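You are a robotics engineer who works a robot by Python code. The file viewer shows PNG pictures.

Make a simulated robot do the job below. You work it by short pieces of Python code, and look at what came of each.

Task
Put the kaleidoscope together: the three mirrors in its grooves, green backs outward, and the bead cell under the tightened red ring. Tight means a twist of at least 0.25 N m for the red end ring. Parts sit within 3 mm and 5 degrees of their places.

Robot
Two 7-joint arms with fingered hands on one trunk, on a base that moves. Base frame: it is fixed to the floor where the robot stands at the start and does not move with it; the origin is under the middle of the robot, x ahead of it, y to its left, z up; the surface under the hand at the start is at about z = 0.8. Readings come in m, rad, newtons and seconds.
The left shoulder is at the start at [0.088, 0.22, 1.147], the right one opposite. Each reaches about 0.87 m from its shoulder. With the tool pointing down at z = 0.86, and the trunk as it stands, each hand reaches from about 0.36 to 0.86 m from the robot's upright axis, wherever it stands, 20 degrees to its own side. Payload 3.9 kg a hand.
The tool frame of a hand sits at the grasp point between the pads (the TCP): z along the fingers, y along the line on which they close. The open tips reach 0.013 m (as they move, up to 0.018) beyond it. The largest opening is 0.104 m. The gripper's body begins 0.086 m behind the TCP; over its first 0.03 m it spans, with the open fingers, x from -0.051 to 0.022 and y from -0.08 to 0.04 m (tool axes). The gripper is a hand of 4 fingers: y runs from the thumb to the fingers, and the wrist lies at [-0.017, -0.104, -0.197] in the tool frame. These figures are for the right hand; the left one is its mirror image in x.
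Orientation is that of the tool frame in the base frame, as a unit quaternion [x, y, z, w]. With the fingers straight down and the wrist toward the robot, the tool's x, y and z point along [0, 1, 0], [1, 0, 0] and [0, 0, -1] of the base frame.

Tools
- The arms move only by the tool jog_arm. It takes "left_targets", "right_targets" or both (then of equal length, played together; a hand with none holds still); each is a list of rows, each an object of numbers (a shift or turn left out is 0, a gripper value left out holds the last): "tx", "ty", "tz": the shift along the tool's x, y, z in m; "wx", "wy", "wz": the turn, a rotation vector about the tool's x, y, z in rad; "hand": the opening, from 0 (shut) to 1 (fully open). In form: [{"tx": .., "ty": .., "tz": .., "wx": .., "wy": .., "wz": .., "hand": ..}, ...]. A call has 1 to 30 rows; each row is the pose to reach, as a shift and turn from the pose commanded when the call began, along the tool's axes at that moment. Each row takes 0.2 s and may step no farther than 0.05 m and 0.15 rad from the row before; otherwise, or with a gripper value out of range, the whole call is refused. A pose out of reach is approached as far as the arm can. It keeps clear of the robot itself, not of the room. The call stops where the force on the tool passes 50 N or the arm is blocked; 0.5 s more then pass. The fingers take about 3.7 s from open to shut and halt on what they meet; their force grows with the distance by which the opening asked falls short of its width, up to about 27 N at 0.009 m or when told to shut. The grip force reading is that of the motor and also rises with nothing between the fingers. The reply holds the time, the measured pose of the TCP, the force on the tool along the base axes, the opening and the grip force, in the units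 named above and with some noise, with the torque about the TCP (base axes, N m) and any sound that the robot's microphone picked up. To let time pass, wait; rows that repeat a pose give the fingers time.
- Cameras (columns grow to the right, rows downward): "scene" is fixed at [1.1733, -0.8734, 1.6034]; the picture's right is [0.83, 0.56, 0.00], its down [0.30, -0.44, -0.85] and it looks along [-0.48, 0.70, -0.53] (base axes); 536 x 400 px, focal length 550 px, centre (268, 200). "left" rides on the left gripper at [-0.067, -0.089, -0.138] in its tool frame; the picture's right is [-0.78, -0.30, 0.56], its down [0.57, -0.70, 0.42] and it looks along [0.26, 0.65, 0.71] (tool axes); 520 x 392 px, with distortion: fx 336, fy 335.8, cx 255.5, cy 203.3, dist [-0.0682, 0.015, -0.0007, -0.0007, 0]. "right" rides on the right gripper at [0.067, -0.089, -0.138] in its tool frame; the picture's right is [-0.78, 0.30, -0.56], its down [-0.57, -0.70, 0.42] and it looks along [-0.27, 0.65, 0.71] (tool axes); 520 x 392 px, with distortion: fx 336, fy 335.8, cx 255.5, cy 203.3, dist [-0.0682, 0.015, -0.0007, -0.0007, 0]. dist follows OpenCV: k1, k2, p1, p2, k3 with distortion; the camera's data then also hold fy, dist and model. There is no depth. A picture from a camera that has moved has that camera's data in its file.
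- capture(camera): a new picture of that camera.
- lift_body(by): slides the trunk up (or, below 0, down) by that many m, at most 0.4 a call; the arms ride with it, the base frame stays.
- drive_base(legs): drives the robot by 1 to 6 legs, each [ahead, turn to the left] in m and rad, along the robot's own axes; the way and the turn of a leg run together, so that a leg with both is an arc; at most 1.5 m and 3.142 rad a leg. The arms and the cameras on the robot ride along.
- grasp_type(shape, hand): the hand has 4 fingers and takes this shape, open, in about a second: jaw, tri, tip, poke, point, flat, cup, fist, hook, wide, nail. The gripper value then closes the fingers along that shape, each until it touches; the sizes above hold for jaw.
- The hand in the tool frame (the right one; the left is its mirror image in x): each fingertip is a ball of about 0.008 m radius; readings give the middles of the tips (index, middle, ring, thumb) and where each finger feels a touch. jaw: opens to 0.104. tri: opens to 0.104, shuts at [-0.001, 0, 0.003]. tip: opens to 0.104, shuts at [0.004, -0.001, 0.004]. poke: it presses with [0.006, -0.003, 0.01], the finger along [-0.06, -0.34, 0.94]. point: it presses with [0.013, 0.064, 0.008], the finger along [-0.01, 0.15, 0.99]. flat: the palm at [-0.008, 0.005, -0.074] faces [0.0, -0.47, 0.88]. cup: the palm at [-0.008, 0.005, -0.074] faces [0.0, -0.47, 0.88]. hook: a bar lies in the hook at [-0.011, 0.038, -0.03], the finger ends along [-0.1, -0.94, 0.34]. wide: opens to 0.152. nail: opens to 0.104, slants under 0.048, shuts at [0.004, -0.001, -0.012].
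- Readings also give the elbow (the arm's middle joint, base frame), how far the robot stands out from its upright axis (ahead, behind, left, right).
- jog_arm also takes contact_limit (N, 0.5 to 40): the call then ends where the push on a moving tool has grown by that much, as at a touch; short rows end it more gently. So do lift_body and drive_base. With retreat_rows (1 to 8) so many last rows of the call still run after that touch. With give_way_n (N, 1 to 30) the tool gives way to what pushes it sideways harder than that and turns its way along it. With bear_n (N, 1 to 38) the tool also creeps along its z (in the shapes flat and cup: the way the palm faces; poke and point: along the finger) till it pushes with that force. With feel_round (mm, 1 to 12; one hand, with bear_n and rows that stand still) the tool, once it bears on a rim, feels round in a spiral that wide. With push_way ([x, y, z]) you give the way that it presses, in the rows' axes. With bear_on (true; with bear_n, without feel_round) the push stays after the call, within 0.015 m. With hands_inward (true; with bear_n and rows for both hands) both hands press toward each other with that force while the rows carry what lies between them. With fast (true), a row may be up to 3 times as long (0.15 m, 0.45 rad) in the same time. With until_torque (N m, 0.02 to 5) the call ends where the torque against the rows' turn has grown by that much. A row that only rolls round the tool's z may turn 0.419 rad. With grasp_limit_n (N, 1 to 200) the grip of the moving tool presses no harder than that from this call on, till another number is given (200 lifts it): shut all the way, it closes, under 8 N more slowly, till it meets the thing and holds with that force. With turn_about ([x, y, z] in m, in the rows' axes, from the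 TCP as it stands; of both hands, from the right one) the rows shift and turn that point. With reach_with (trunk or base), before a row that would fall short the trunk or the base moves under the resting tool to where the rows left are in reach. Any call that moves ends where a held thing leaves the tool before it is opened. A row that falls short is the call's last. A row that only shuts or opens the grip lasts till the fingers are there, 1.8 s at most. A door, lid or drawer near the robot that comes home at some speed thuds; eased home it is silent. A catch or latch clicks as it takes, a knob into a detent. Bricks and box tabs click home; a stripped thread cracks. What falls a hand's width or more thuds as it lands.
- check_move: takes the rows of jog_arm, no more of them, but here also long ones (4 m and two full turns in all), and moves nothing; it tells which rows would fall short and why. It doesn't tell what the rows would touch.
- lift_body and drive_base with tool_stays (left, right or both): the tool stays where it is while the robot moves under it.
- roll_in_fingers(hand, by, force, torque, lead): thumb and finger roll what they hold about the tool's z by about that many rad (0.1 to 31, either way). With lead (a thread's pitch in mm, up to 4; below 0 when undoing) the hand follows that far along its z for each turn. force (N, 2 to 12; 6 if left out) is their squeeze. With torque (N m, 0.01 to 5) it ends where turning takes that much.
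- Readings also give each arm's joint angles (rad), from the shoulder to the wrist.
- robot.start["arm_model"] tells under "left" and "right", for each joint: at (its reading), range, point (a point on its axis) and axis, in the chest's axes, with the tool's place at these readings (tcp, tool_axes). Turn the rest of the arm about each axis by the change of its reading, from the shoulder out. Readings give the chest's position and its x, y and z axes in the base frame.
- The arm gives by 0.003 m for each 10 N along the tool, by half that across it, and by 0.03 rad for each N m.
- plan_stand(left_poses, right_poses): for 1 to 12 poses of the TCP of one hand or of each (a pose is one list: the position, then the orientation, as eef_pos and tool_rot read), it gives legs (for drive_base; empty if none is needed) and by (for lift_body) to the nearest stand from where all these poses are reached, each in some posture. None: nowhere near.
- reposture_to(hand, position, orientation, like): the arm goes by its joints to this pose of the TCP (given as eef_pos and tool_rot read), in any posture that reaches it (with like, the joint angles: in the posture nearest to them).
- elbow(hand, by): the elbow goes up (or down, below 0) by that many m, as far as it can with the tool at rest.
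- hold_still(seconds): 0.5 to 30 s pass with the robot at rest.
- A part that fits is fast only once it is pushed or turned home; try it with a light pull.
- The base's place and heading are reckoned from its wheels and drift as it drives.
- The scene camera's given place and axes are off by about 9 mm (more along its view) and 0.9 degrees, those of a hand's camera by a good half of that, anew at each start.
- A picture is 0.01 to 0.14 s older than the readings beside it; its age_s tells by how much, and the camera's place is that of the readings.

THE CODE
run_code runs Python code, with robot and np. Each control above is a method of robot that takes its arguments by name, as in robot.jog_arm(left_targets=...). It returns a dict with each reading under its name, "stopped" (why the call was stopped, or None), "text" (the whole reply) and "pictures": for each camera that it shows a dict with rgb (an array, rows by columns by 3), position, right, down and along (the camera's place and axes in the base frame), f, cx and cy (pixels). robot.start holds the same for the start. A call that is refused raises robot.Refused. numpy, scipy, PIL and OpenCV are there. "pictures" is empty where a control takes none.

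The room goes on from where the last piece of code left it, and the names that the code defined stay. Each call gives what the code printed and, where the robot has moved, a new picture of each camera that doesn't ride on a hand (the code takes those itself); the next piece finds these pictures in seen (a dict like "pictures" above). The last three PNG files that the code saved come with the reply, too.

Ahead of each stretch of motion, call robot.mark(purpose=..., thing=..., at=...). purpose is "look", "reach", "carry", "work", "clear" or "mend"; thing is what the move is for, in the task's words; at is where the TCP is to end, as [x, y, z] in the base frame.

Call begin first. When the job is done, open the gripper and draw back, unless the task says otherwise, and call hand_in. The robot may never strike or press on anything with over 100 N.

Request:
begin()

```text
The code runs in /workdir/runs/start0.
clock: 0.0
left_eef_pos: [0.5805, 0.1168, 1.1061]
left_tool_rot: [0.707, 0.707, 0.0, 0.0]
left_wrist_force: [-0.8, 0.5, 0.1]
left_ft_torque: [0.01, 0.0, -0.03]
left_opening: 0.1034
left_grasp_force: 0.0
left_shape: jaw
left_fingertips: [[-0.0118, 0.059, 0.003], [0.0109, 0.0608, 0.0038], [0.0351, 0.06, 0.0002], [-0.0005, -0.06, 0.0014]]
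left_joint angles: [1.059, 0.792, -0.531, 2.032, 0.878, -1.878, 1.011]
left_elbow: [0.3288, 0.3697, 1.0817]
right_eef_pos: [0.5474, -0.2612, 1.1827]
right_tool_rot: [0.708, 0.707, 0.001, 0.0]
right_wrist_force: [0.2, 0.3, -0.1]
right_ft_torque: [-0.01, -0.01, 0.02]
right_opening: 0.1038
right_grasp_force: 0.0
right_shape: jaw
right_fingertips: [[0.0129, 0.0592, 0.0026], [-0.0107, 0.0598, 0.0042], [-0.0348, 0.0588, -0.0003], [0.0003, -0.0597, 0.0014]]
right_joint angles: [1.005, 1.292, -0.293, 2.059, 1.318, -1.758, 0.833]
right_elbow: [0.2429, -0.468, 1.1544]
trunk travel left (down, up): [-0.589, 0.351]
robot x, y, heading: [0.0029, 0.0008, -0.003]
stands out: [0.657, 0.235, 0.445, 0.544]
chest position: [0.0001, 0.0003, 1.1402]
chest axes: [[1.0, 0.0, -0.0002], [0.0, 1.0, 0.0], [0.0002, 0.0, 1.0]]
at 0 s; pictures: scene
```

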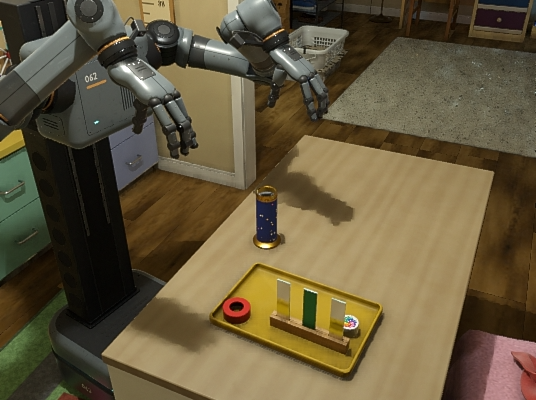

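```python
from PIL import Image
import cv2
print(robot.start.keys())
print(robot.start['arm_model'])
P={}
for c in ['scene','left','right']:
    r=robot.capture(camera=c)
    p=r['pictures'][c]
    P[c]=p
    print(c,{k:v for k,v in p.items() if k!='rgb'})
def save(p,name,s=2,box=None):
    im=Image.fromarray(p['rgb'] if isinstance(p,dict) else p)
    if box: im=im.crop(box)
    im=im.resize((int(im.width*s),int(im.height*s)),Image.BICUBIC)
    im.save(name)
save(P['scene'],'scene.png',5,(190,170,400,390))
save(P['left'],'left.png');save(P['right'],'right.png')
```

```text
dict_keys(['stopped', 'text', 'clock', 'left_eef_pos', 'left_tool_rot', 'left_wrist_force', 'left_ft_torque', 'left_opening', 'left_grasp_force', 'left_shape', 'left_fingertips', 'left_joint angles', 'left_elbow', 'right_eef_pos', 'right_tool_rot', 'right_wrist_force', 'right_ft_torque', 'right_opening', 'right_grasp_force', 'right_shape', 'right_fingertips', 'right_joint angles', 'right_elbow', 'trunk travel left (down, up)', 'robot x, y, heading', 'stands out', 'chest position', 'chest axes', 'pictures', 'arm_model'])
{'left': {'at': [1.06029, 0.79203, -0.53023, 2.03156, 0.87808, -1.87867, 1.01002], 'range': [[-1.15192, 2.96706], [-0.40143, 2.56563], [-2.56563, 2.56563], [0.03491, 2.51327], [-2.86234, 2.86234], [-2.00713, 2.00713], [-3.00197, 3.00197]], 'point': [[0.0698, 0.1536, -0.0039], [0.0877, 0.22, 0.0061], [0.1544, 0.2702, -0.0175], [0.3288, 0.369, -0.0583], [0.382, 0.2883, 0.0004], [0.4751, 0.1341, 0.1586], [0.5082, 0.134, 0.1147]], 'axis': [[0.0001, -0.9554, -0.2955], [0.4885, -0.2578, 0.8336], [-0.769, -0.5786, 0.2717], [0.1086, -0.5372, -0.8364], [-0.2223, 0.807, -0.5471], [-0.6762, -0.5319, -0.5097], [-0.602, 0.0001, 0.7985]], 'slides': [False, False, False, False, False, False, False],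 'tcp': [0.5796, 0.1172, -0.0379], 'tool_axes': [[0.0, 1.0, -0.0001], [1.0, 0.0, 0.0002], [0.0002, -0.0001, -1.0]]}, 'right': {'at': [1.00496, 1.29207, -0.29234, 2.06001, 1.31842, -1.75824, 0.83252], 'range': [[-1.15192, 2.96706], [-0.40143, 2.56563], [-2.56563, 2.56563], [0.03491, 2.51327], [-2.86234, 2.86234], [-2.00713, 2.00713], [-3.00197, 3.00197]], 'point': [[0.0698, -0.1535, -0.0039], [0.0871, -0.2202, 0.0052], [0.1272, -0.2971, 0.0024], [0.242, -0.466, 0.0137], [0.3095, -0.4052, 0.0809], [0.4423, -0.2782, 0.2351], [0.4754, -0.2782, 0.1911]], 'axis': [[-0.0001, -0.9553, 0.2956], [-0.536, -0.2495, -0.8065], [0.4618, -0.8864, -0.0326], [-0.5223, -0.3015, 0.7977], [0.4159, 0.7266, 0.5469], [0.5905, -0.6731, 0.4453], [0.602, -0.0001, -0.7985]], 'slides': [False, False, False, False, False, False, False], 'tcp': [0.5468, -0.2614, 0.0385], 'tool_axes': [[0.0002, 1.0, -0.0001], [1.0, -0.0002, 0.0002], [0.0002, -0.0001, -1.0]]}}
scene {'position': array([ 1.1733, -0.8734,  1.6034]), 'right': array([0.8257, 0.5642, 0.    ]), 'down': array([ 0.3013, -0.441 , -0.8454]), 'along': array([-0.477 ,  0.6981, -0.5341]), 'f': 549.5, 'cx': 268.0, 'cy': 200.0, 'age_s': 0.11}
left {'position': array([0.4907, 0.05  , 1.2439]), 'right': array([-0.2967, -0.7762, -0.5564]), 'down': array([-0.7019,  0.5723, -0.4241]), 'along': array([ 0.6476,  0.2646, -0.7146]), 'f': 336.0, 'cx': 255.5, 'cy': 203.3, 'fy': 335.8, 'dist': array([-0.0682,  0.015 , -0.0007, -0.0007,  0.    ]), 'model': 'radial', 'age_s': 0.102}
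right {'position': array([ 0.4595, -0.1944,  1.3208]), 'right': array([ 0.2957, -0.7761,  0.557 ]), 'down': array([-0.7013, -0.5723, -0.4252]), 'along': array([ 0.6487, -0.2649, -0.7134]), 'f': 336.0, 'cx': 255.5, 'cy': 203.3, 'fy': 335.8, 'dist': array([-0.0682,  0.015 , -0.0007, -0.0007,  0.    ]), 'model': 'radial', 'age_s': 0.115}
at 0 s; pictures: scene.png, left.png, right.png
```

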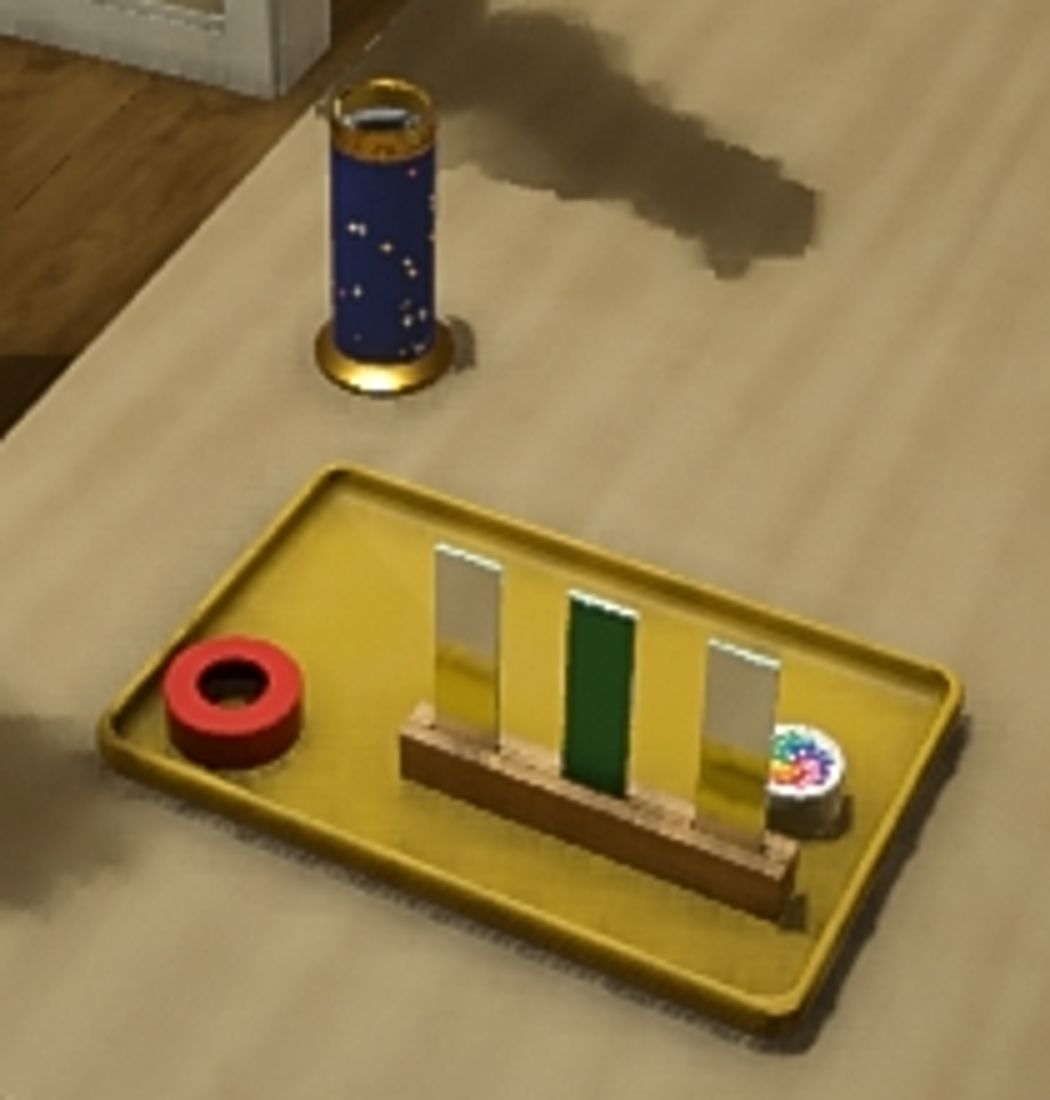

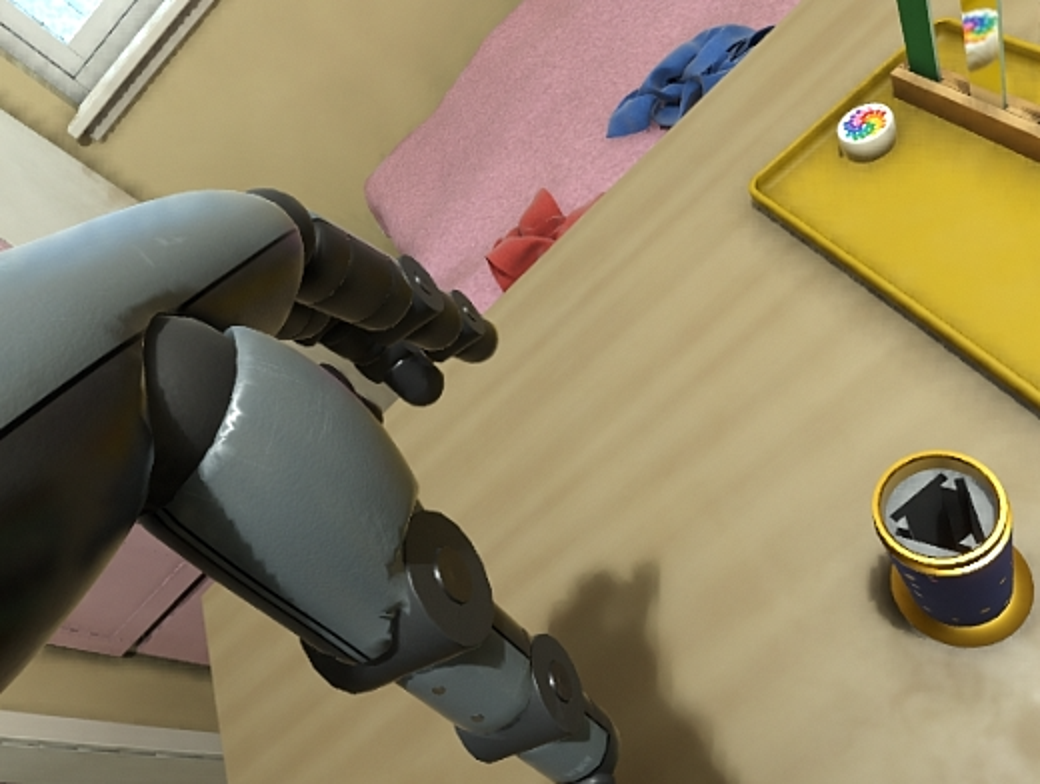

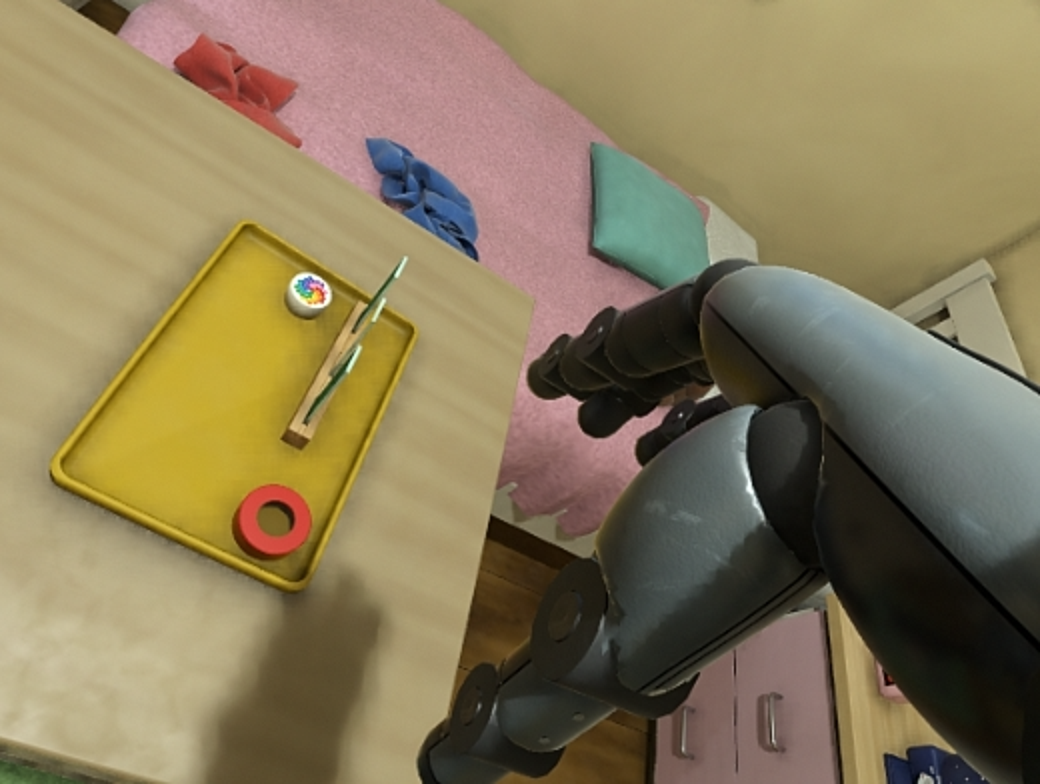

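```python
def cap(c,n=6):
    ims=[];pos=[];R=[]
    for i in range(n):
        r=robot.capture(camera=c); p=r['pictures'][c]
        ims.append(p['rgb'].astype(float)); pos.append(p['position']); R.append([p['right'],p['down'],p['along']])
    p=dict(p); p['rgb']=np.clip(np.mean(ims,0)+.5,0,255).astype(np.uint8)
    p['position']=np.mean(pos,0); M=np.mean(R,0); u,s,vt=np.linalg.svd(M); M=u@vt
    p['right'],p['down'],p['along']=M
    p['clock']=r.get('clock')
    return p
P0={c:cap(c) for c in ['scene','left','right']}
print(P0['left']['clock'], r.keys())
def zoom(p,name,box,s=8,grid=10,pts=None,gamma=1):
    from PIL import ImageDraw
    a=p['rgb'] if isinstance(p,dict) else p
    if gamma!=1: a=(255*(a/255.)**gamma).astype(np.uint8)
    im=Image.fromarray(a).crop(box); im=im.resize((im.width*s,im.height*s),Image.BICUBIC)
    d=ImageDraw.Draw(im)
    if grid:
        for x in range((box[0]//grid+1)*grid,box[2],grid):
            X=(x-box[0]+.5)*s; d.line([X,0,X,8],fill=(0,255,255)); d.text((X-8,10),str(x),fill=(0,255,255))
        for y in range((box[1]//grid+1)*grid,box[3],grid):
            Y=(y-box[1]+.5)*s; d.line([0,Y,8,Y],fill=(0,255,255)); d.text((10,Y-5),str(y),fill=(0,255,255))
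    if pts is not None:
        for q in pts:
            X=(q[0]-box[0]+.5)*s;Y=(q[1]-box[1]+.5)*s; d.ellipse([X-1.5,Y-1.5,X+1.5,Y+1.5],fill=(255,0,255))
    im.save(name)
zoom(P0['left'],'a.png',(425,215,520,330),9,gamma=.7)
zoom(P0['right'],'b.png',(105,115,225,290),6)
zoom(P0['left'],'c.png',(365,0,520,120),7)
```

```text
None dict_keys(['stopped', 'text', 'taken', 'pictures'])
at 0 s; pictures: a.png, b.png, c.png
```

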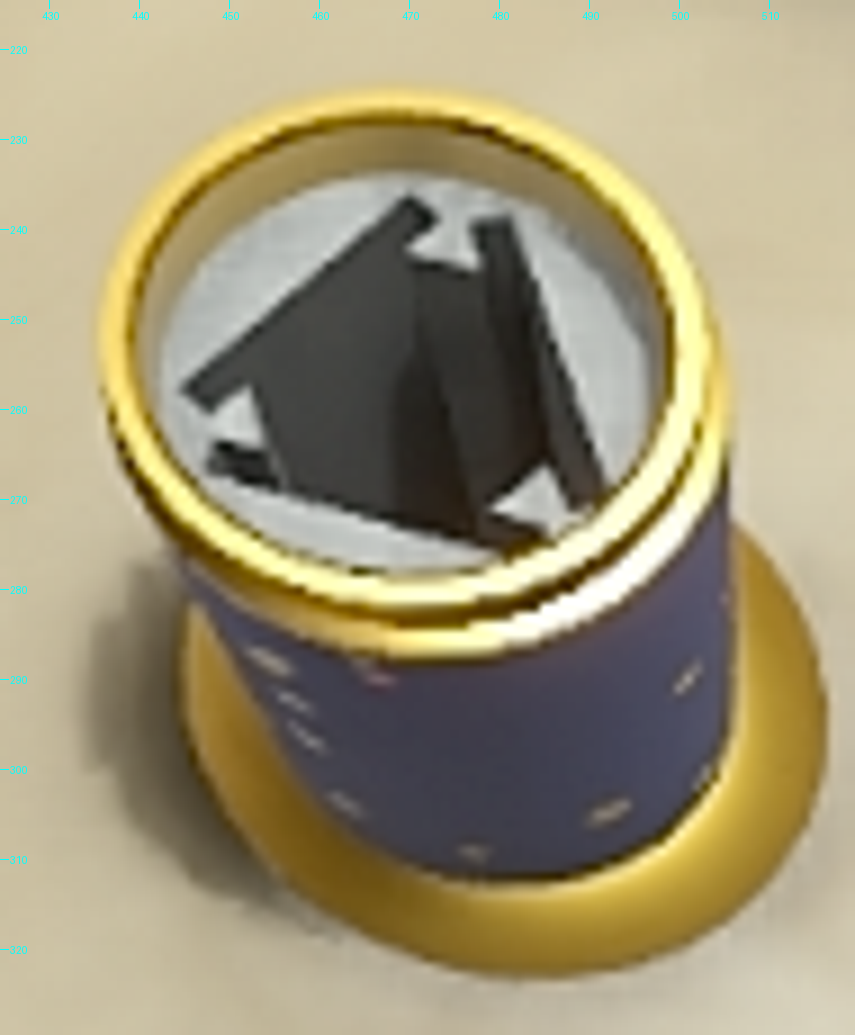

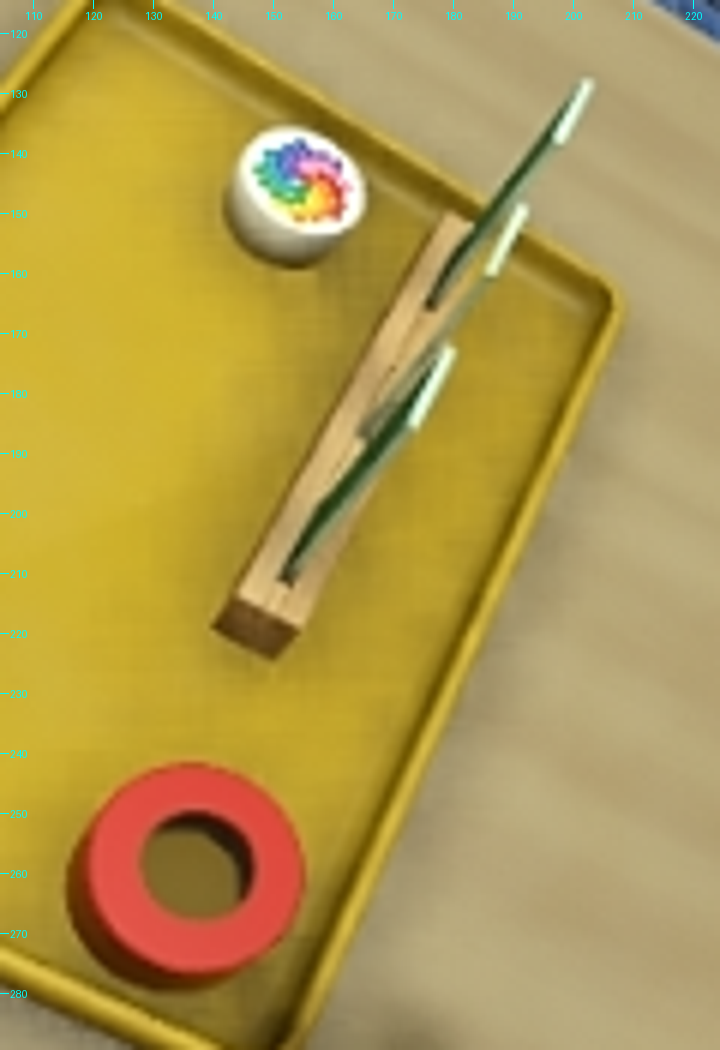

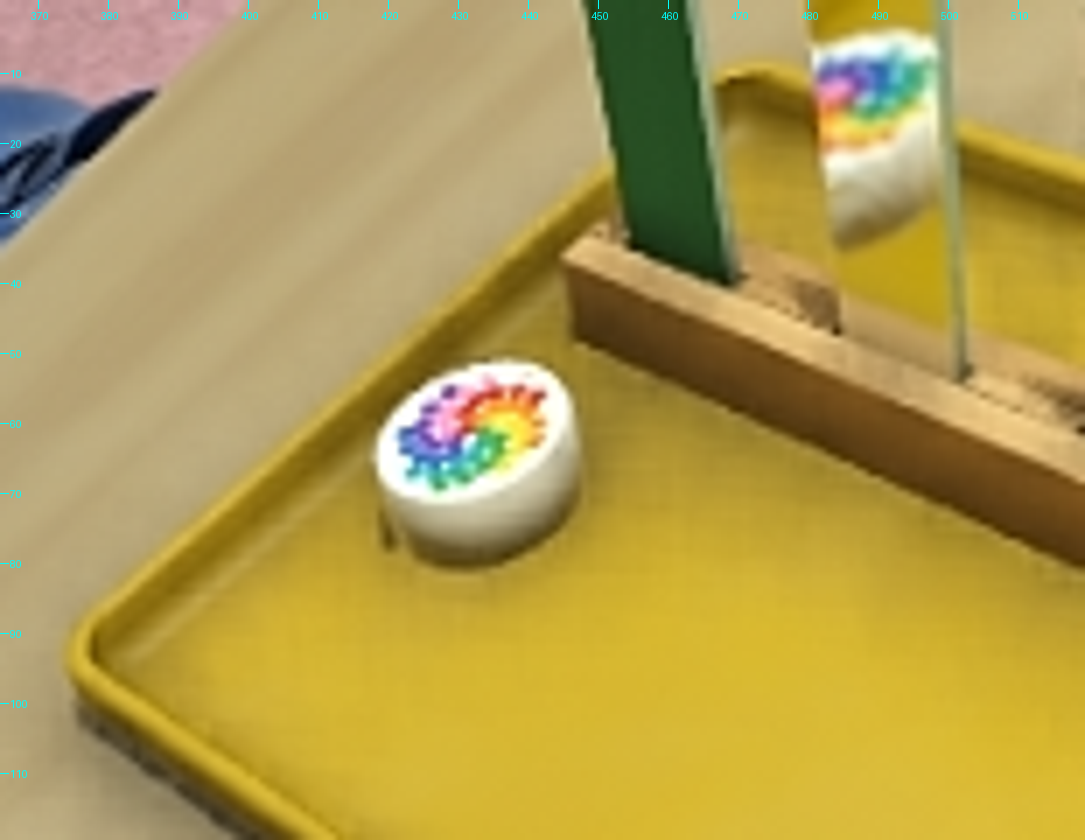

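```python
from scipy.spatial.transform import Rotation as Rot
from scipy.optimize import least_squares
np.set_printoptions(precision=4,suppress=True,linewidth=160)
def KD(p):
    K=np.array([[p['f'],0,p['cx']],[0,p.get('fy',p['f']),p['cy']],[0,0,1.]]); D=np.array(p.get('dist',np.zeros(5)),float); return K,D
def RC(p): return np.array([p['right'],p['down'],p['along']])
def ray(p,uv):
    K,D=KD(p); n=cv2.undistortPoints(np.array(uv,float).reshape(-1,1,2),K,D).reshape(-1,2)
    d=np.c_[n,np.ones(len(n))]@RC(p); d/=np.linalg.norm(d,axis=1)[:,None]
    return d if np.ndim(uv)>1 else d[0]
def proj(p,X):
    K,D=KD(p); Xc=(np.atleast_2d(X)-p['position'])@RC(p).T
    uv=cv2.projectPoints(Xc.reshape(-1,1,3),np.zeros(3),np.zeros(3),K,D)[0].reshape(-1,2)
    return uv if np.ndim(X)>1 else uv[0]
def onz(p,uv,z):
    d=ray(p,uv); t=(z-p['position'][2])/d[...,2]; return p['position']+d*(t[...,None] if np.ndim(t) else t)
def tri(obs):
    A=np.zeros((3,3));b=np.zeros(3)
    for p,uv in obs:
        d=ray(p,uv);M=np.eye(3)-np.outer(d,d);A+=M;b+=M@p['position']
    X=np.linalg.solve(A,b); return X,[np.round(proj(p,X)-uv,1) for p,uv in obs]
S,L,Rr=P0['scene'],P0['left'],P0['right']
zoom(S,'a.png',(240,178,300,256),12)
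zoom(S,'b.png',(262,270,372,360),9)
zoom(S,'c.png',(200,255,290,335),11)
```

```text
at 0 s; pictures: a.png, b.png, c.png
```

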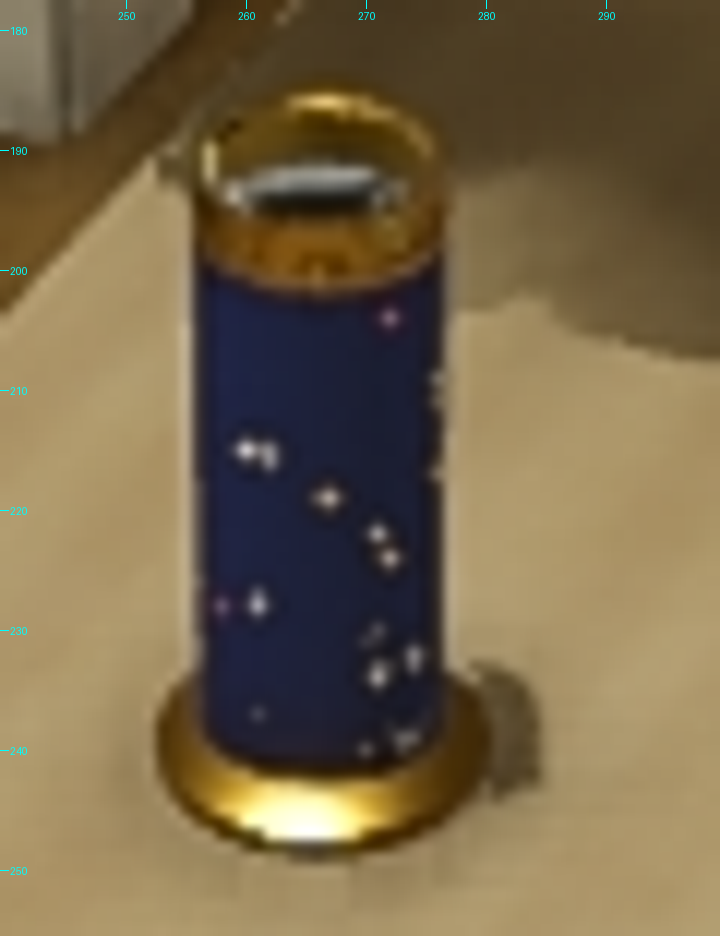

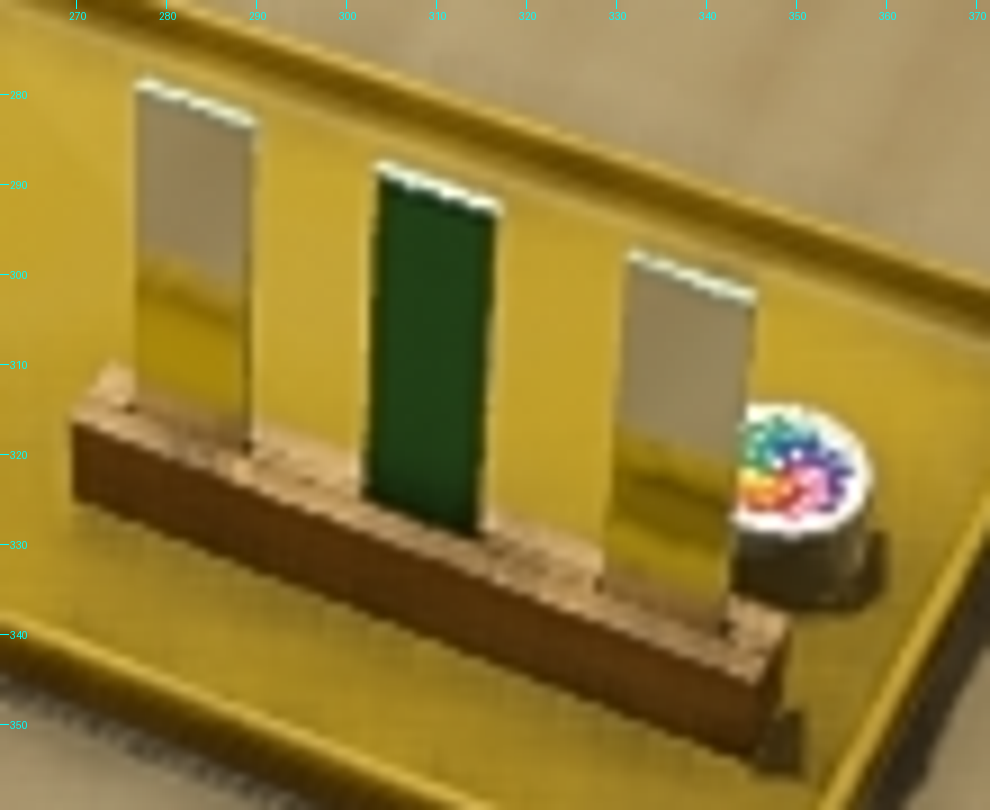

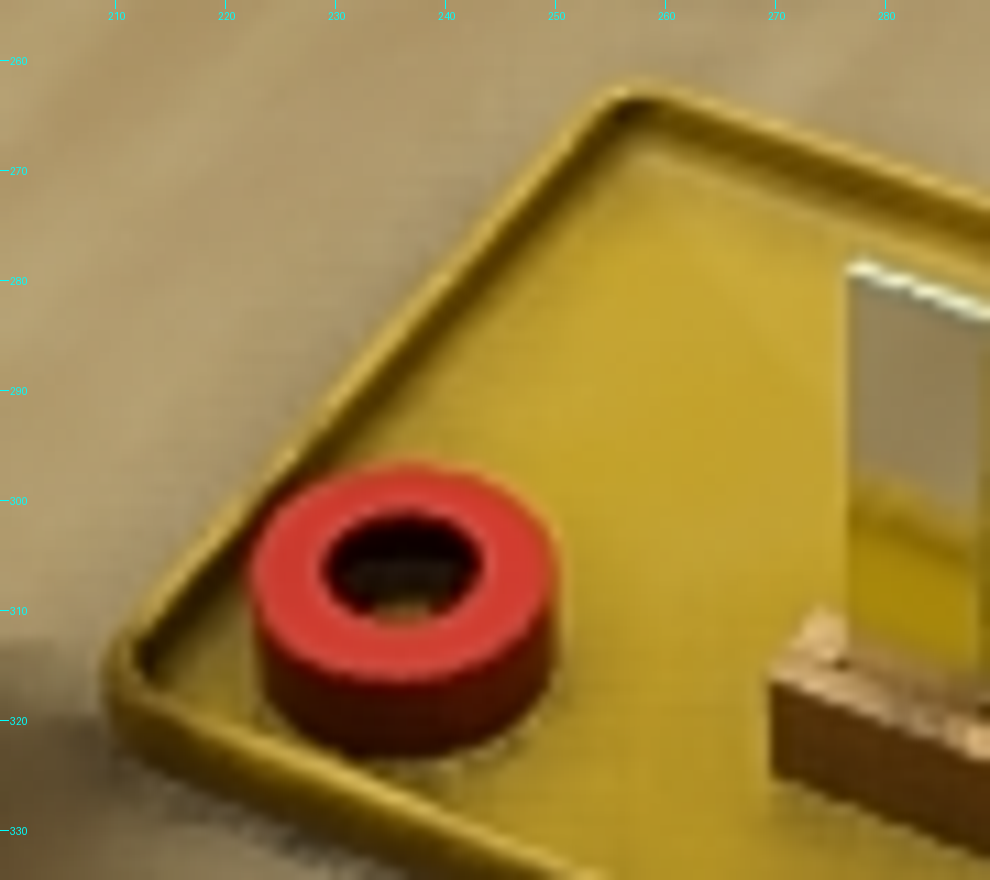

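```python
pts={
'm1a':[(S,(276.5,278.6)),(Rr,(173.3,185.7))],
'm1b':[(S,(290,283.2)),(Rr,(179.6,172.3))],
'm2a':[(S,(303.3,287.8)),(Rr,(186.2,160.3))],
'm2b':[(S,(317.2,292.6)),(Rr,(191.6,148.5))],
'm3a':[(S,(331,297.7)),(Rr,(197.5,138.3))],
'm3b':[(S,(345.5,302.5)),(Rr,(202.6,127.7))],
'ring':[(S,(236.1,306.5)),(Rr,(137.2,259))],
'cell':[(S,(348.8,321.7)),(Rr,(154.4,144.5)),(L,(432.2,61.2))],
'tube':[(S,(266.3,190.7)),(L,(469.5,253))],
'm3base_a':[(S,(328.5,334.3)),(Rr,(176,165.5)),(L,(469.5,39.5))],
'm2base_a':[(S,(301.8,324.3)),(Rr,(164.8,187)),(L,(502.3,53))],
'm1base_a':[(S,(276.2,314.7)),(Rr,(152.2,210.7))],
'foot':[(S,(266.4,240)),(L,(480.5,293.5))],
}
for k,o in pts.items(): print(k,*tri(o))
```

```text
m1a [ 0.7441 -0.2157  0.9353] [array([ 0.5, -0.3]), array([0.2, 0.7])]
m1b [ 0.7711 -0.2122  0.9345] [array([ 0.3, -0.2]), array([0.1, 0.4])]
m2a [ 0.7977 -0.2098  0.9345] [array([ 0., -0.]), array([0., 0.])]
m2b [ 0.8246 -0.2062  0.9337] [array([-0.1,  0. ]), array([-0. , -0.1])]
m3a [ 0.8512 -0.2041  0.9332] [array([-0.3,  0.2]), array([-0.1, -0.4])]
m3b [ 0.8783 -0.2008  0.9332] [array([-0.4,  0.3]), array([-0.1, -0.5])]
ring [ 0.6654 -0.2378  0.8414] [array([ 1.3, -0.5]), array([0.5, 1.8])]
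cell [ 0.8696 -0.1494  0.8402] [array([1.1, 0.1]), array([-0.2, -2.1]), array([4. , 0.6])]
tube [0.5733 0.0072 0.9563] [array([ 2.3, -0.4]), array([7.7, 2.1])]
m3base_a [ 0.8557 -0.202   0.8439] [array([ 1.9, -0.2]), array([-0.1, -1.7]), array([4.9, 0.6])]
m2base_a [ 0.8018 -0.2079  0.844 ] [array([ 2.2, -0.2]), array([-0.3, -1.2]), array([5.5, 0.2])]
m1base_a [ 0.7456 -0.2159  0.8454] [array([ 1. , -0.5]), array([0.3, 1.3])]
foot [0.5729 0.0069 0.8173] [array([ 2. , -0.2]), array([5. , 1.7])]
at 0 s; pictures: none, as the robot has not moved
```

```python
def rect(p,c,z,half=0.03,res=0.00006,name=None,gamma=1,lines=None):
    n=int(2*half/res); g=(np.arange(n)-n/2+.5)*res
    X,Y=np.meshgrid(c[0]+g,c[1]-g)
    uv=proj(p,np.c_[X.ravel(),Y.ravel(),np.full(X.size,z)]).reshape(n,n,2).astype(np.float32)
    im=cv2.remap(p['rgb'],uv[...,0],uv[...,1],cv2.INTER_CUBIC)
    if gamma!=1: im=(255*(im/255.)**gamma).astype(np.uint8)
    im=np.ascontiguousarray(im)
    for k in np.arange(-half,half+1e-9,0.005):
        u=int(n/2+k/res); cv2.line(im,(u,0),(u,10),(0,255,255)); cv2.putText(im,'%d'%round(k*1000),(u-8,24),0,.4,(0,255,255))
        v=int(n/2-k/res); cv2.line(im,(0,v),(10,v),(0,255,255)); cv2.putText(im,'%d'%round(k*1000),(12,v+4),0,.4,(0,255,255))
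    if lines is not None:
        for l in lines:
            q=np.c_[n/2-.5+(l[:,0]-c[0])/res,n/2-.5-(l[:,1]-c[1])/res]
            cv2.polylines(im,[np.round(q).astype(np.int32)],True,(255,0,255),1)
    if name: Image.fromarray(im).save(name)
    return im
c=onz(L,(469.5,253),0.956);print(c)
rect(L,c,0.956,name='a.png',gamma=.8)
rect(L,c,0.943,name='b.png',gamma=.8);
```

```text
[0.5777 0.0104 0.956 ]
at 0 s; pictures: a.png, b.png
```

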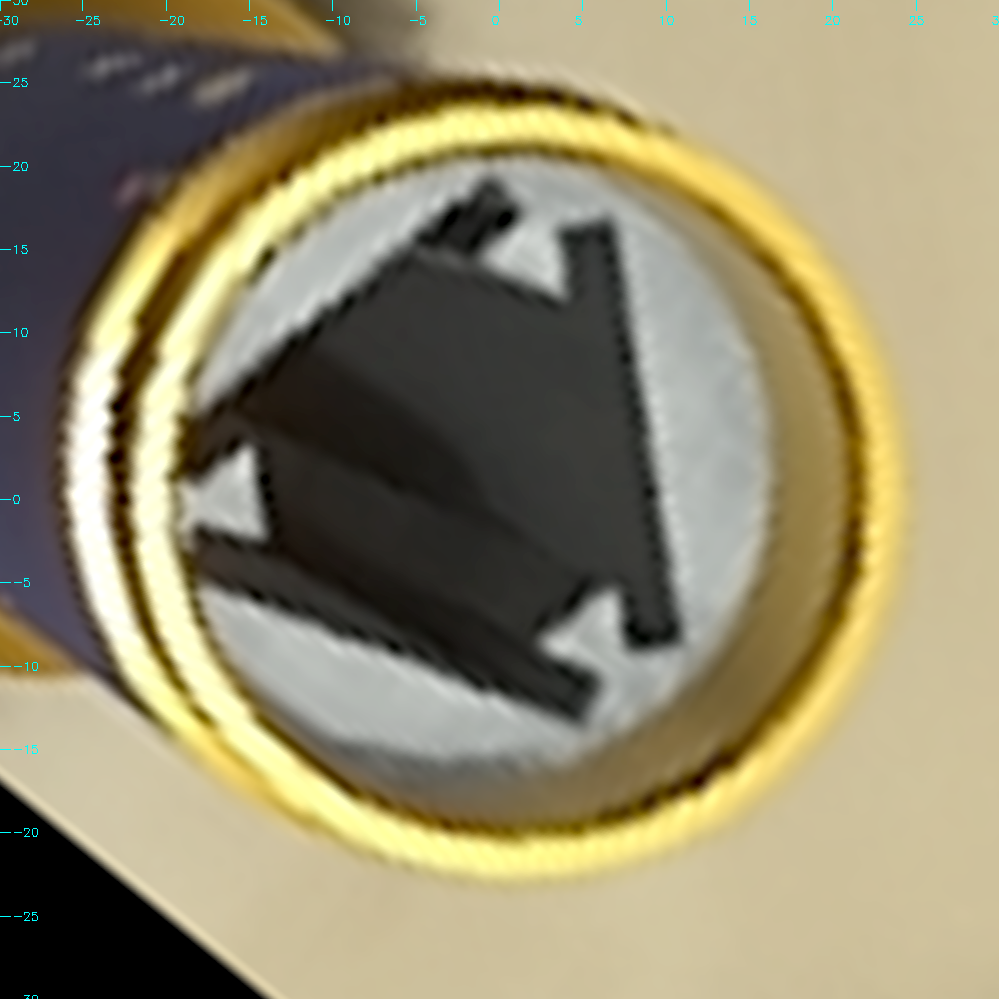

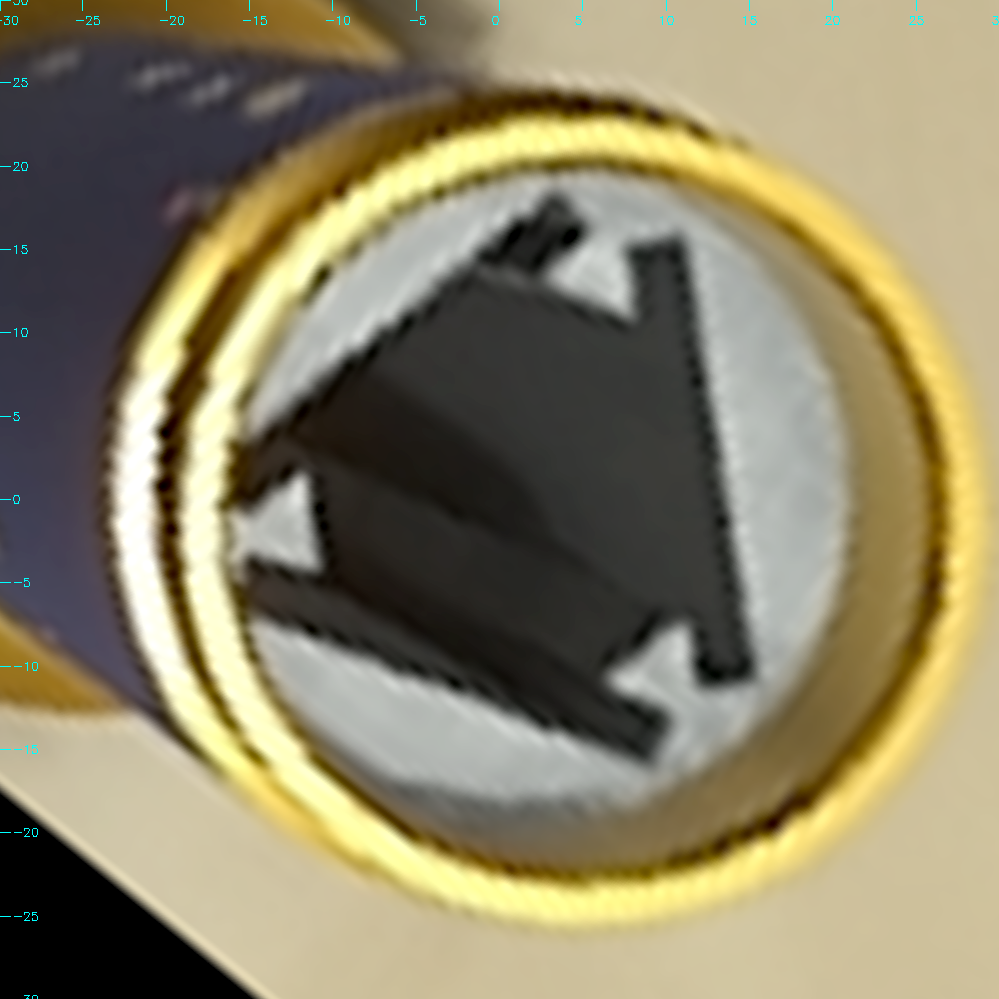

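```python
for uv in [(102,356),(302,136),(493,171)]: print('table',onz(S,uv,0.815))
for z in (0.2,0.25,0.3): print('base',onz(S,(165,283),z),onz(S,(135,271),z),onz(S,(52,325),z),onz(S,(100,362),z))
zoom(S,'a.png',(20,220,220,400),5,20,gamma=.6)
zoom(S,'b.png',(60,0,340,170),4,20,gamma=.7)
def Rdown(psi):
    a=np.radians(psi); y=np.array([np.cos(a),np.sin(a),0]); z=np.array([0,0,-1.]); return np.c_[np.cross(y,z),y,z]
def Rside(al,th):
    a=np.radians(al);t=np.radians(th); z=np.array([np.cos(a)*np.cos(t),np.sin(a)*np.cos(t),-np.sin(t)]); y=np.array([-np.sin(a),np.cos(a),0]); return np.c_[np.cross(y,z),y,z]
def pose(p,R): return [*map(float,p),*map(float,Rot.from_matrix(R).as_quat())]
rp=[pose((0.757,-0.214,0.93),Rdown(96.5)),pose((0.865,-0.202,0.93),Rdown(96.5)),pose((0.865,-0.202,1.0),Rdown(96.5)),
 pose((0.585,0.009,1.08),Rdown(9.5)),pose((0.585,0.009,0.96),Rdown(9.5)),pose((0.566,0.016,1.08),Rdown(129.5)),pose((0.566,0.016,0.96),Rdown(129.5)),pose((0.57,0,1.08),Rdown(69.5)),
 pose((0.87,-0.149,0.835),Rdown(6)),pose((0.665,-0.238,0.835),Rdown(50))]
lp=[pose((0.573,0.007,0.895),Rside(-100,30))]
print(robot.plan_stand(right_poses=rp)['text'])
print(robot.plan_stand(left_poses=lp)['text'])
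try: print(robot.plan_stand(left_poses=lp,right_poses=rp)['text'])
except Exception as e: print(e)
```

```text
table [ 0.5206 -0.4635  0.815 ]
table [0.339  0.5461 0.815 ]
table [0.924  0.6605 0.815 ]
base [-0.0699  0.2414  0.2   ] [-0.2182  0.2272  0.2   ] [-0.2428 -0.147   0.2   ] [ 0.0257 -0.1647  0.2   ]
base [-0.0256  0.2017  0.25  ] [-0.1686  0.188   0.25  ] [-0.1924 -0.1729  0.25  ] [ 0.0666 -0.19    0.25  ]
base [0.0187 0.1619 0.3   ] [-0.1191  0.1488  0.3   ] [-0.1419 -0.1988  0.3   ] [ 0.1074 -0.2152  0.3   ]
legs: [[0.0, -0.785], [0.2121, 0.0], [0.0, 1.309]]
by: 0.0
legs: []
by: 0.0
legs: [[0.0, -0.785], [0.2121, 0.0], [0.0, 1.309]]
by: 0.0
at 0 s; pictures: scene, a.png, b.png
```

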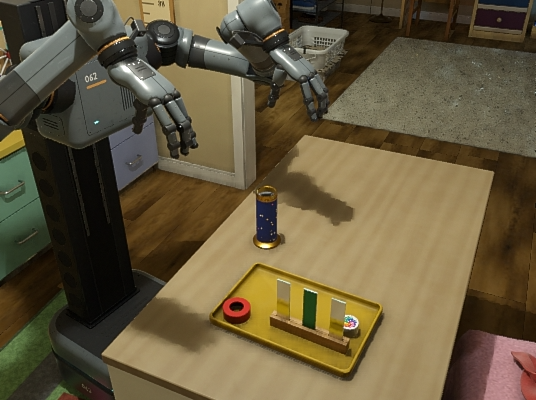

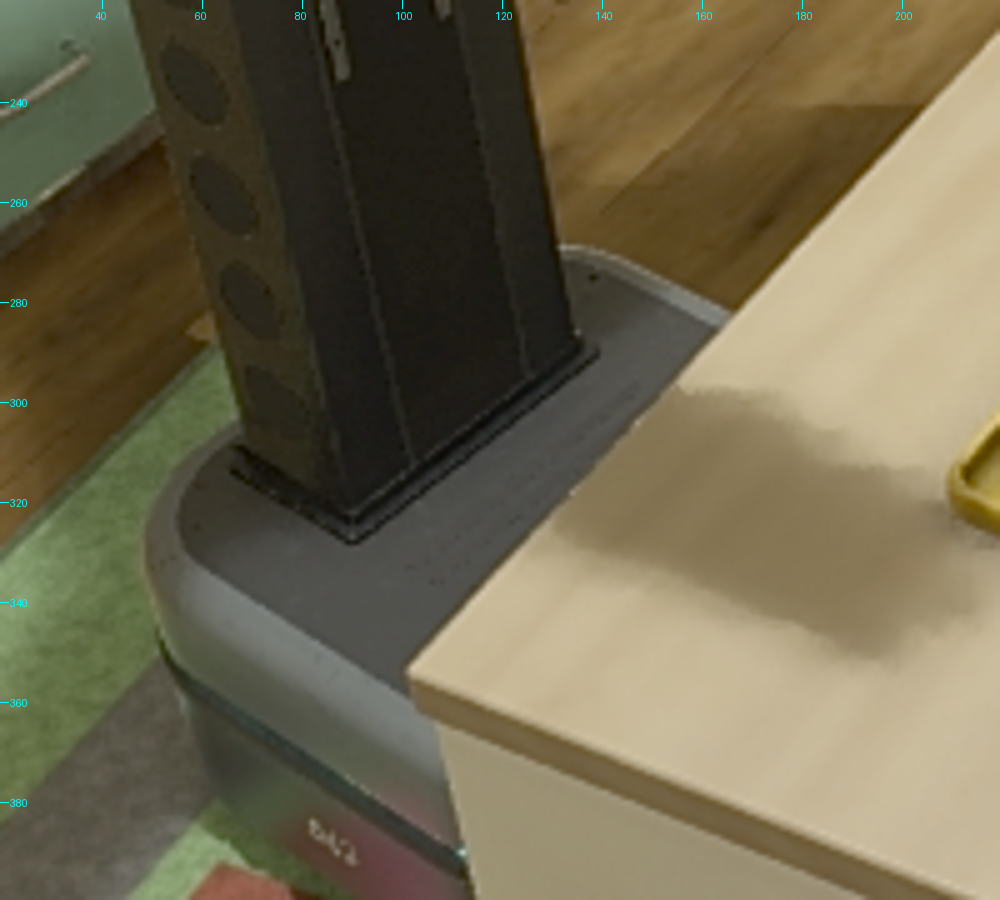

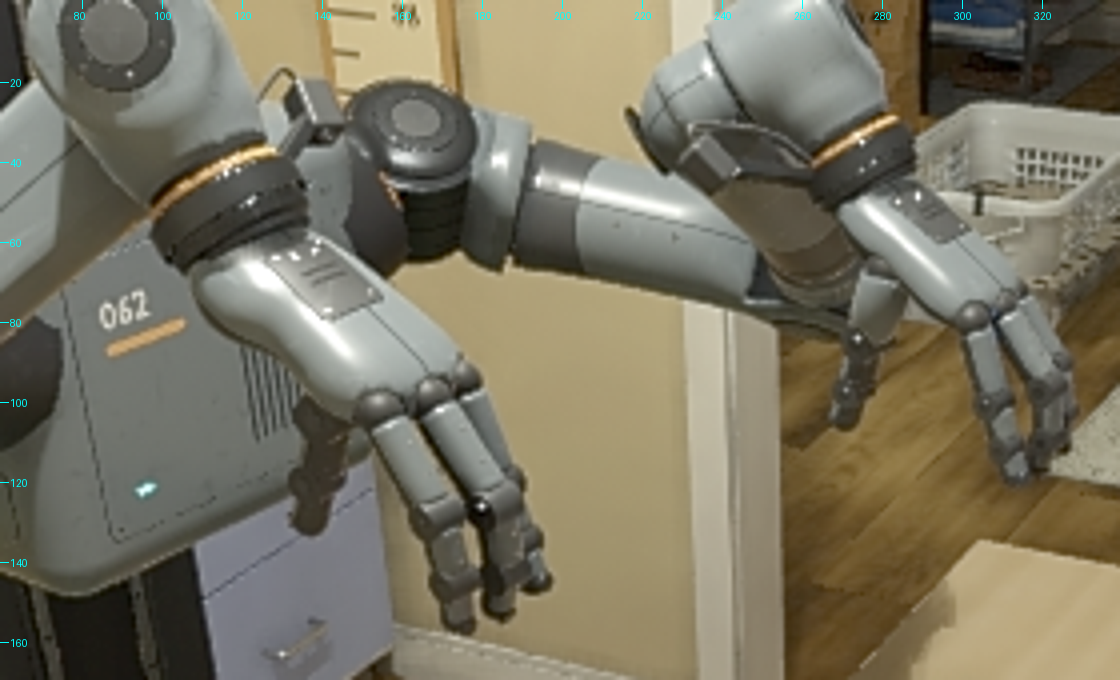

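```python
AM=robot.start['arm_model']
def rotv(a,t):
    K=np.array([[0,-a[2],a[1]],[a[2],0,-a[0]],[-a[1],a[0],0]]);return np.eye(3)+np.sin(t)*K+(1-np.cos(t))*K@K
AMn={h:dict(at=np.array(m['at']),pt=np.array(m['point']),ax=np.array(m['axis'])/np.linalg.norm(m['axis'],axis=1)[:,None],tcp=np.array(m['tcp']),R=np.array(m['tool_axes']).T,rng=np.array(m['range'])) for h,m in AM.items()}
def fk(h,q):
    m=AMn[h];R=np.eye(3);t=np.zeros(3);ps=[];axs=[]
    for i in range(7):
        ps.append(R@m['pt'][i]+t);axs.append(R@m['ax'][i])
        Ri=rotv(m['ax'][i],q[i]-m['at'][i]); t=t+R@(m['pt'][i]-Ri@m['pt'][i]); R=R@Ri
    return R@m['tcp']+t,R@m['R'],np.array(ps),np.array(axs)
def ik(h,p,R,q0,it=60):
    m=AMn[h];q=q0.copy();lo,hi=m['rng'].T;mid=(lo+hi)/2;hw=(hi-lo)/2
    for k in range(it):
        pp,RR,ps,axs=fk(h,q)
        e=np.r_[p-pp,0.3*Rot.from_matrix(R@RR.T).as_rotvec()]
        J=np.r_[np.cross(axs,pp-ps).T,0.3*axs.T]
        Ji=J.T@np.linalg.inv(J@J.T+1e-4*np.eye(6))
        dq=Ji@e
        if k<it-6: dq+=(np.eye(7)-Ji@J)@(-0.3*((q-mid)/hw)**7)
        dq*=min(1,0.3/np.abs(dq).max()); q=np.clip(q+dq,lo+.02,hi-.02)
    return q,np.linalg.norm(e),np.min(np.minimum(q-lo,hi-q)),ps
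def Rz(a): return rotv([0,0,1],a)
tasks=[('right',(0.757,-0.214,0.93),Rdown(96.5)),('right',(0.865,-0.202,0.93),Rdown(96.5)),('right',(0.865,-0.202,0.98),Rdown(96.5)),
('right',(0.585,0.009,1.09),Rdown(9.5)),('right',(0.585,0.009,0.97),Rdown(9.5)),('right',(0.566,0.016,1.09),Rdown(129.5)),('right',(0.566,0.016,0.97),Rdown(129.5)),('right',(0.57,0,1.09),Rdown(69.5)),('right',(0.57,0,.95),Rdown(50)),
('right',(0.87,-0.149,0.835),Rdown(6)),('right',(0.665,-0.238,0.835),Rdown(96)),('left',(0.573,0.007,0.895),Rside(-100,30))]
def ev(bx,by,h,dz,verbose=False):
    out=[]
    for hand,p,R in tasks:
        Rb=Rz(np.radians(h)); pc=Rb.T@(np.array(p)-[bx,by,1.1432+dz]); q,e,mg,ps=ik(hand,pc,Rb.T@R,AMn[hand]['at'])
        d=np.linalg.norm(ps[5]-ps[1])
        if verbose: print(hand,p,'e%.3f mg%.2f d%.3f'%(e,mg,d),q.round(2),'elbow',(Rb@ps[3]+[bx,by,1.14+dz]).round(2))
def dist(bx,by,h,dz):
    o=[]
    for hand,p,R in tasks:
        s=1 if hand=='left' else -1
        w=np.array(p)+R@[s*0.017,-0.104,-0.197]; sh=Rz(np.radians(h))@[0.0874,s*0.22,0.006]+[bx,by,1.1432+dz]; o.append(np.linalg.norm(w-sh))
    return np.array(o)
for c in [(0.15,-0.15,30,0),(0.137,0.024,20,0),(0.1,0,35,0),(0.12,-0.06,25,0),(0.18,-0.1,0,0),(0.12,-0.1,20,0),(0.1,-0.1,30,0)]:
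    print(c,dist(*c).round(3))
ev(0.15,-0.15,30,0,True)
print([onz(S,u,0.2).round(3) for u in [(90,327),(138,290),(66,313)]],[onz(S,(87,385),z).round(3) for z in (0.1,0.12,0.15)])
```

```text
(0.15, -0.15, 30, 0) [0.451 0.558 0.559 0.34  0.311 0.417 0.394 0.32  0.274 0.464 0.378 0.438]
(0.137, 0.024, 20, 0) [0.518 0.618 0.619 0.268 0.23  0.39  0.365 0.294 0.23  0.489 0.455 0.401]
(0.1, 0, 35, 0) [0.522 0.621 0.621 0.255 0.216 0.382 0.356 0.288 0.222 0.487 0.462 0.488]
(0.12, -0.06, 25, 0) [0.503 0.607 0.608 0.309 0.277 0.415 0.392 0.315 0.26  0.492 0.434 0.431]
(0.18, -0.1, 0, 0) [0.519 0.627 0.627 0.392 0.367 0.483 0.463 0.381 0.338 0.534 0.442 0.301]
(0.12, -0.1, 20, 0) [0.51  0.617 0.617 0.354 0.327 0.452 0.431 0.351 0.303 0.515 0.436 0.417]
(0.1, -0.1, 30, 0) [0.505 0.611 0.611 0.329 0.299 0.431 0.409 0.33  0.278 0.502 0.434 0.473]
right (0.757, -0.214, 0.93) e0.000 mg0.61 d0.462 [ 0.13  1.34  0.04  1.91  1.87 -1.34 -0.8 ] elbow [ 0.51 -0.53  1.08]
right (0.865, -0.202, 0.93) e0.000 mg0.58 d0.561 [ 0.68  1.24 -0.39  1.38  1.86 -1.43 -0.99] elbow [ 0.58 -0.45  1.09]
right (0.865, -0.202, 0.98) e0.000 mg0.53 d0.561 [ 0.77  1.3  -0.43  1.38  1.92 -1.48 -0.95] elbow [ 0.58 -0.45  1.12]
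right (0.585, 0.009, 1.09) e0.000 mg0.06 d0.329 [ 2.1   1.26 -1.58  2.45  1.5  -1.52  1.95] elbow [ 0.57 -0.37  1.32]
right (0.585, 0.009, 0.97) e0.010 mg0.02 d0.311 [ 1.66  1.15 -1.58  2.49  1.06 -1.58  2.11] elbow [ 0.61 -0.35  1.23]
right (0.566, 0.016, 1.09) e0.000 mg0.42 d0.415 [ 1.14  1.11 -0.56  2.09  2.07 -1.45 -0.45] elbow [ 0.62 -0.38  1.14]
right (0.566, 0.016, 0.97) e0.000 mg0.33 d0.396 [ 0.88  1.07 -0.64  2.19  1.83 -1.32 -0.55] elbow [ 0.6  -0.39  1.08]
right (0.57, 0, 1.09) e0.000 mg0.03 d0.319 [ 1.03  1.3  -0.51  2.48  1.49 -1.37  0.74] elbow [ 0.59 -0.43  1.15]
right (0.57, 0, 0.95) e0.038 mg0.02 d0.300 [ 0.59  0.99 -0.72  2.49  0.68 -1.56  1.02] elbow [ 0.57 -0.41  1.02]
right (0.87, -0.149, 0.835) e0.000 mg0.71 d0.469 [ 0.51  1.16 -0.72  1.8   0.61 -1.17  1.2 ] elbow [ 0.56 -0.46  1.04]
right (0.665, -0.238, 0.835) e0.000 mg0.31 d0.394 [-0.35  1.16  0.23  2.2   1.65 -1.22 -0.82] elbow [ 0.42 -0.56  1.03]
left (0.573, 0.007, 0.895) e0.000 mg0.52 d0.444 [ 0.37  0.49 -0.53  1.99  1.43 -1.08  0.47] elbow [0.16 0.24 0.9 ]
[array([-0.125, -0.078,  0.2  ]), array([-0.127,  0.154,  0.2  ]), array([-0.251, -0.081,  0.2  ])] [array([-0.016, -0.205,  0.1  ]), array([ 0.   , -0.214,  0.12 ]), array([ 0.024, -0.228,  0.15 ])]
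at 0 s; pictures: none, as the robot has not moved
```

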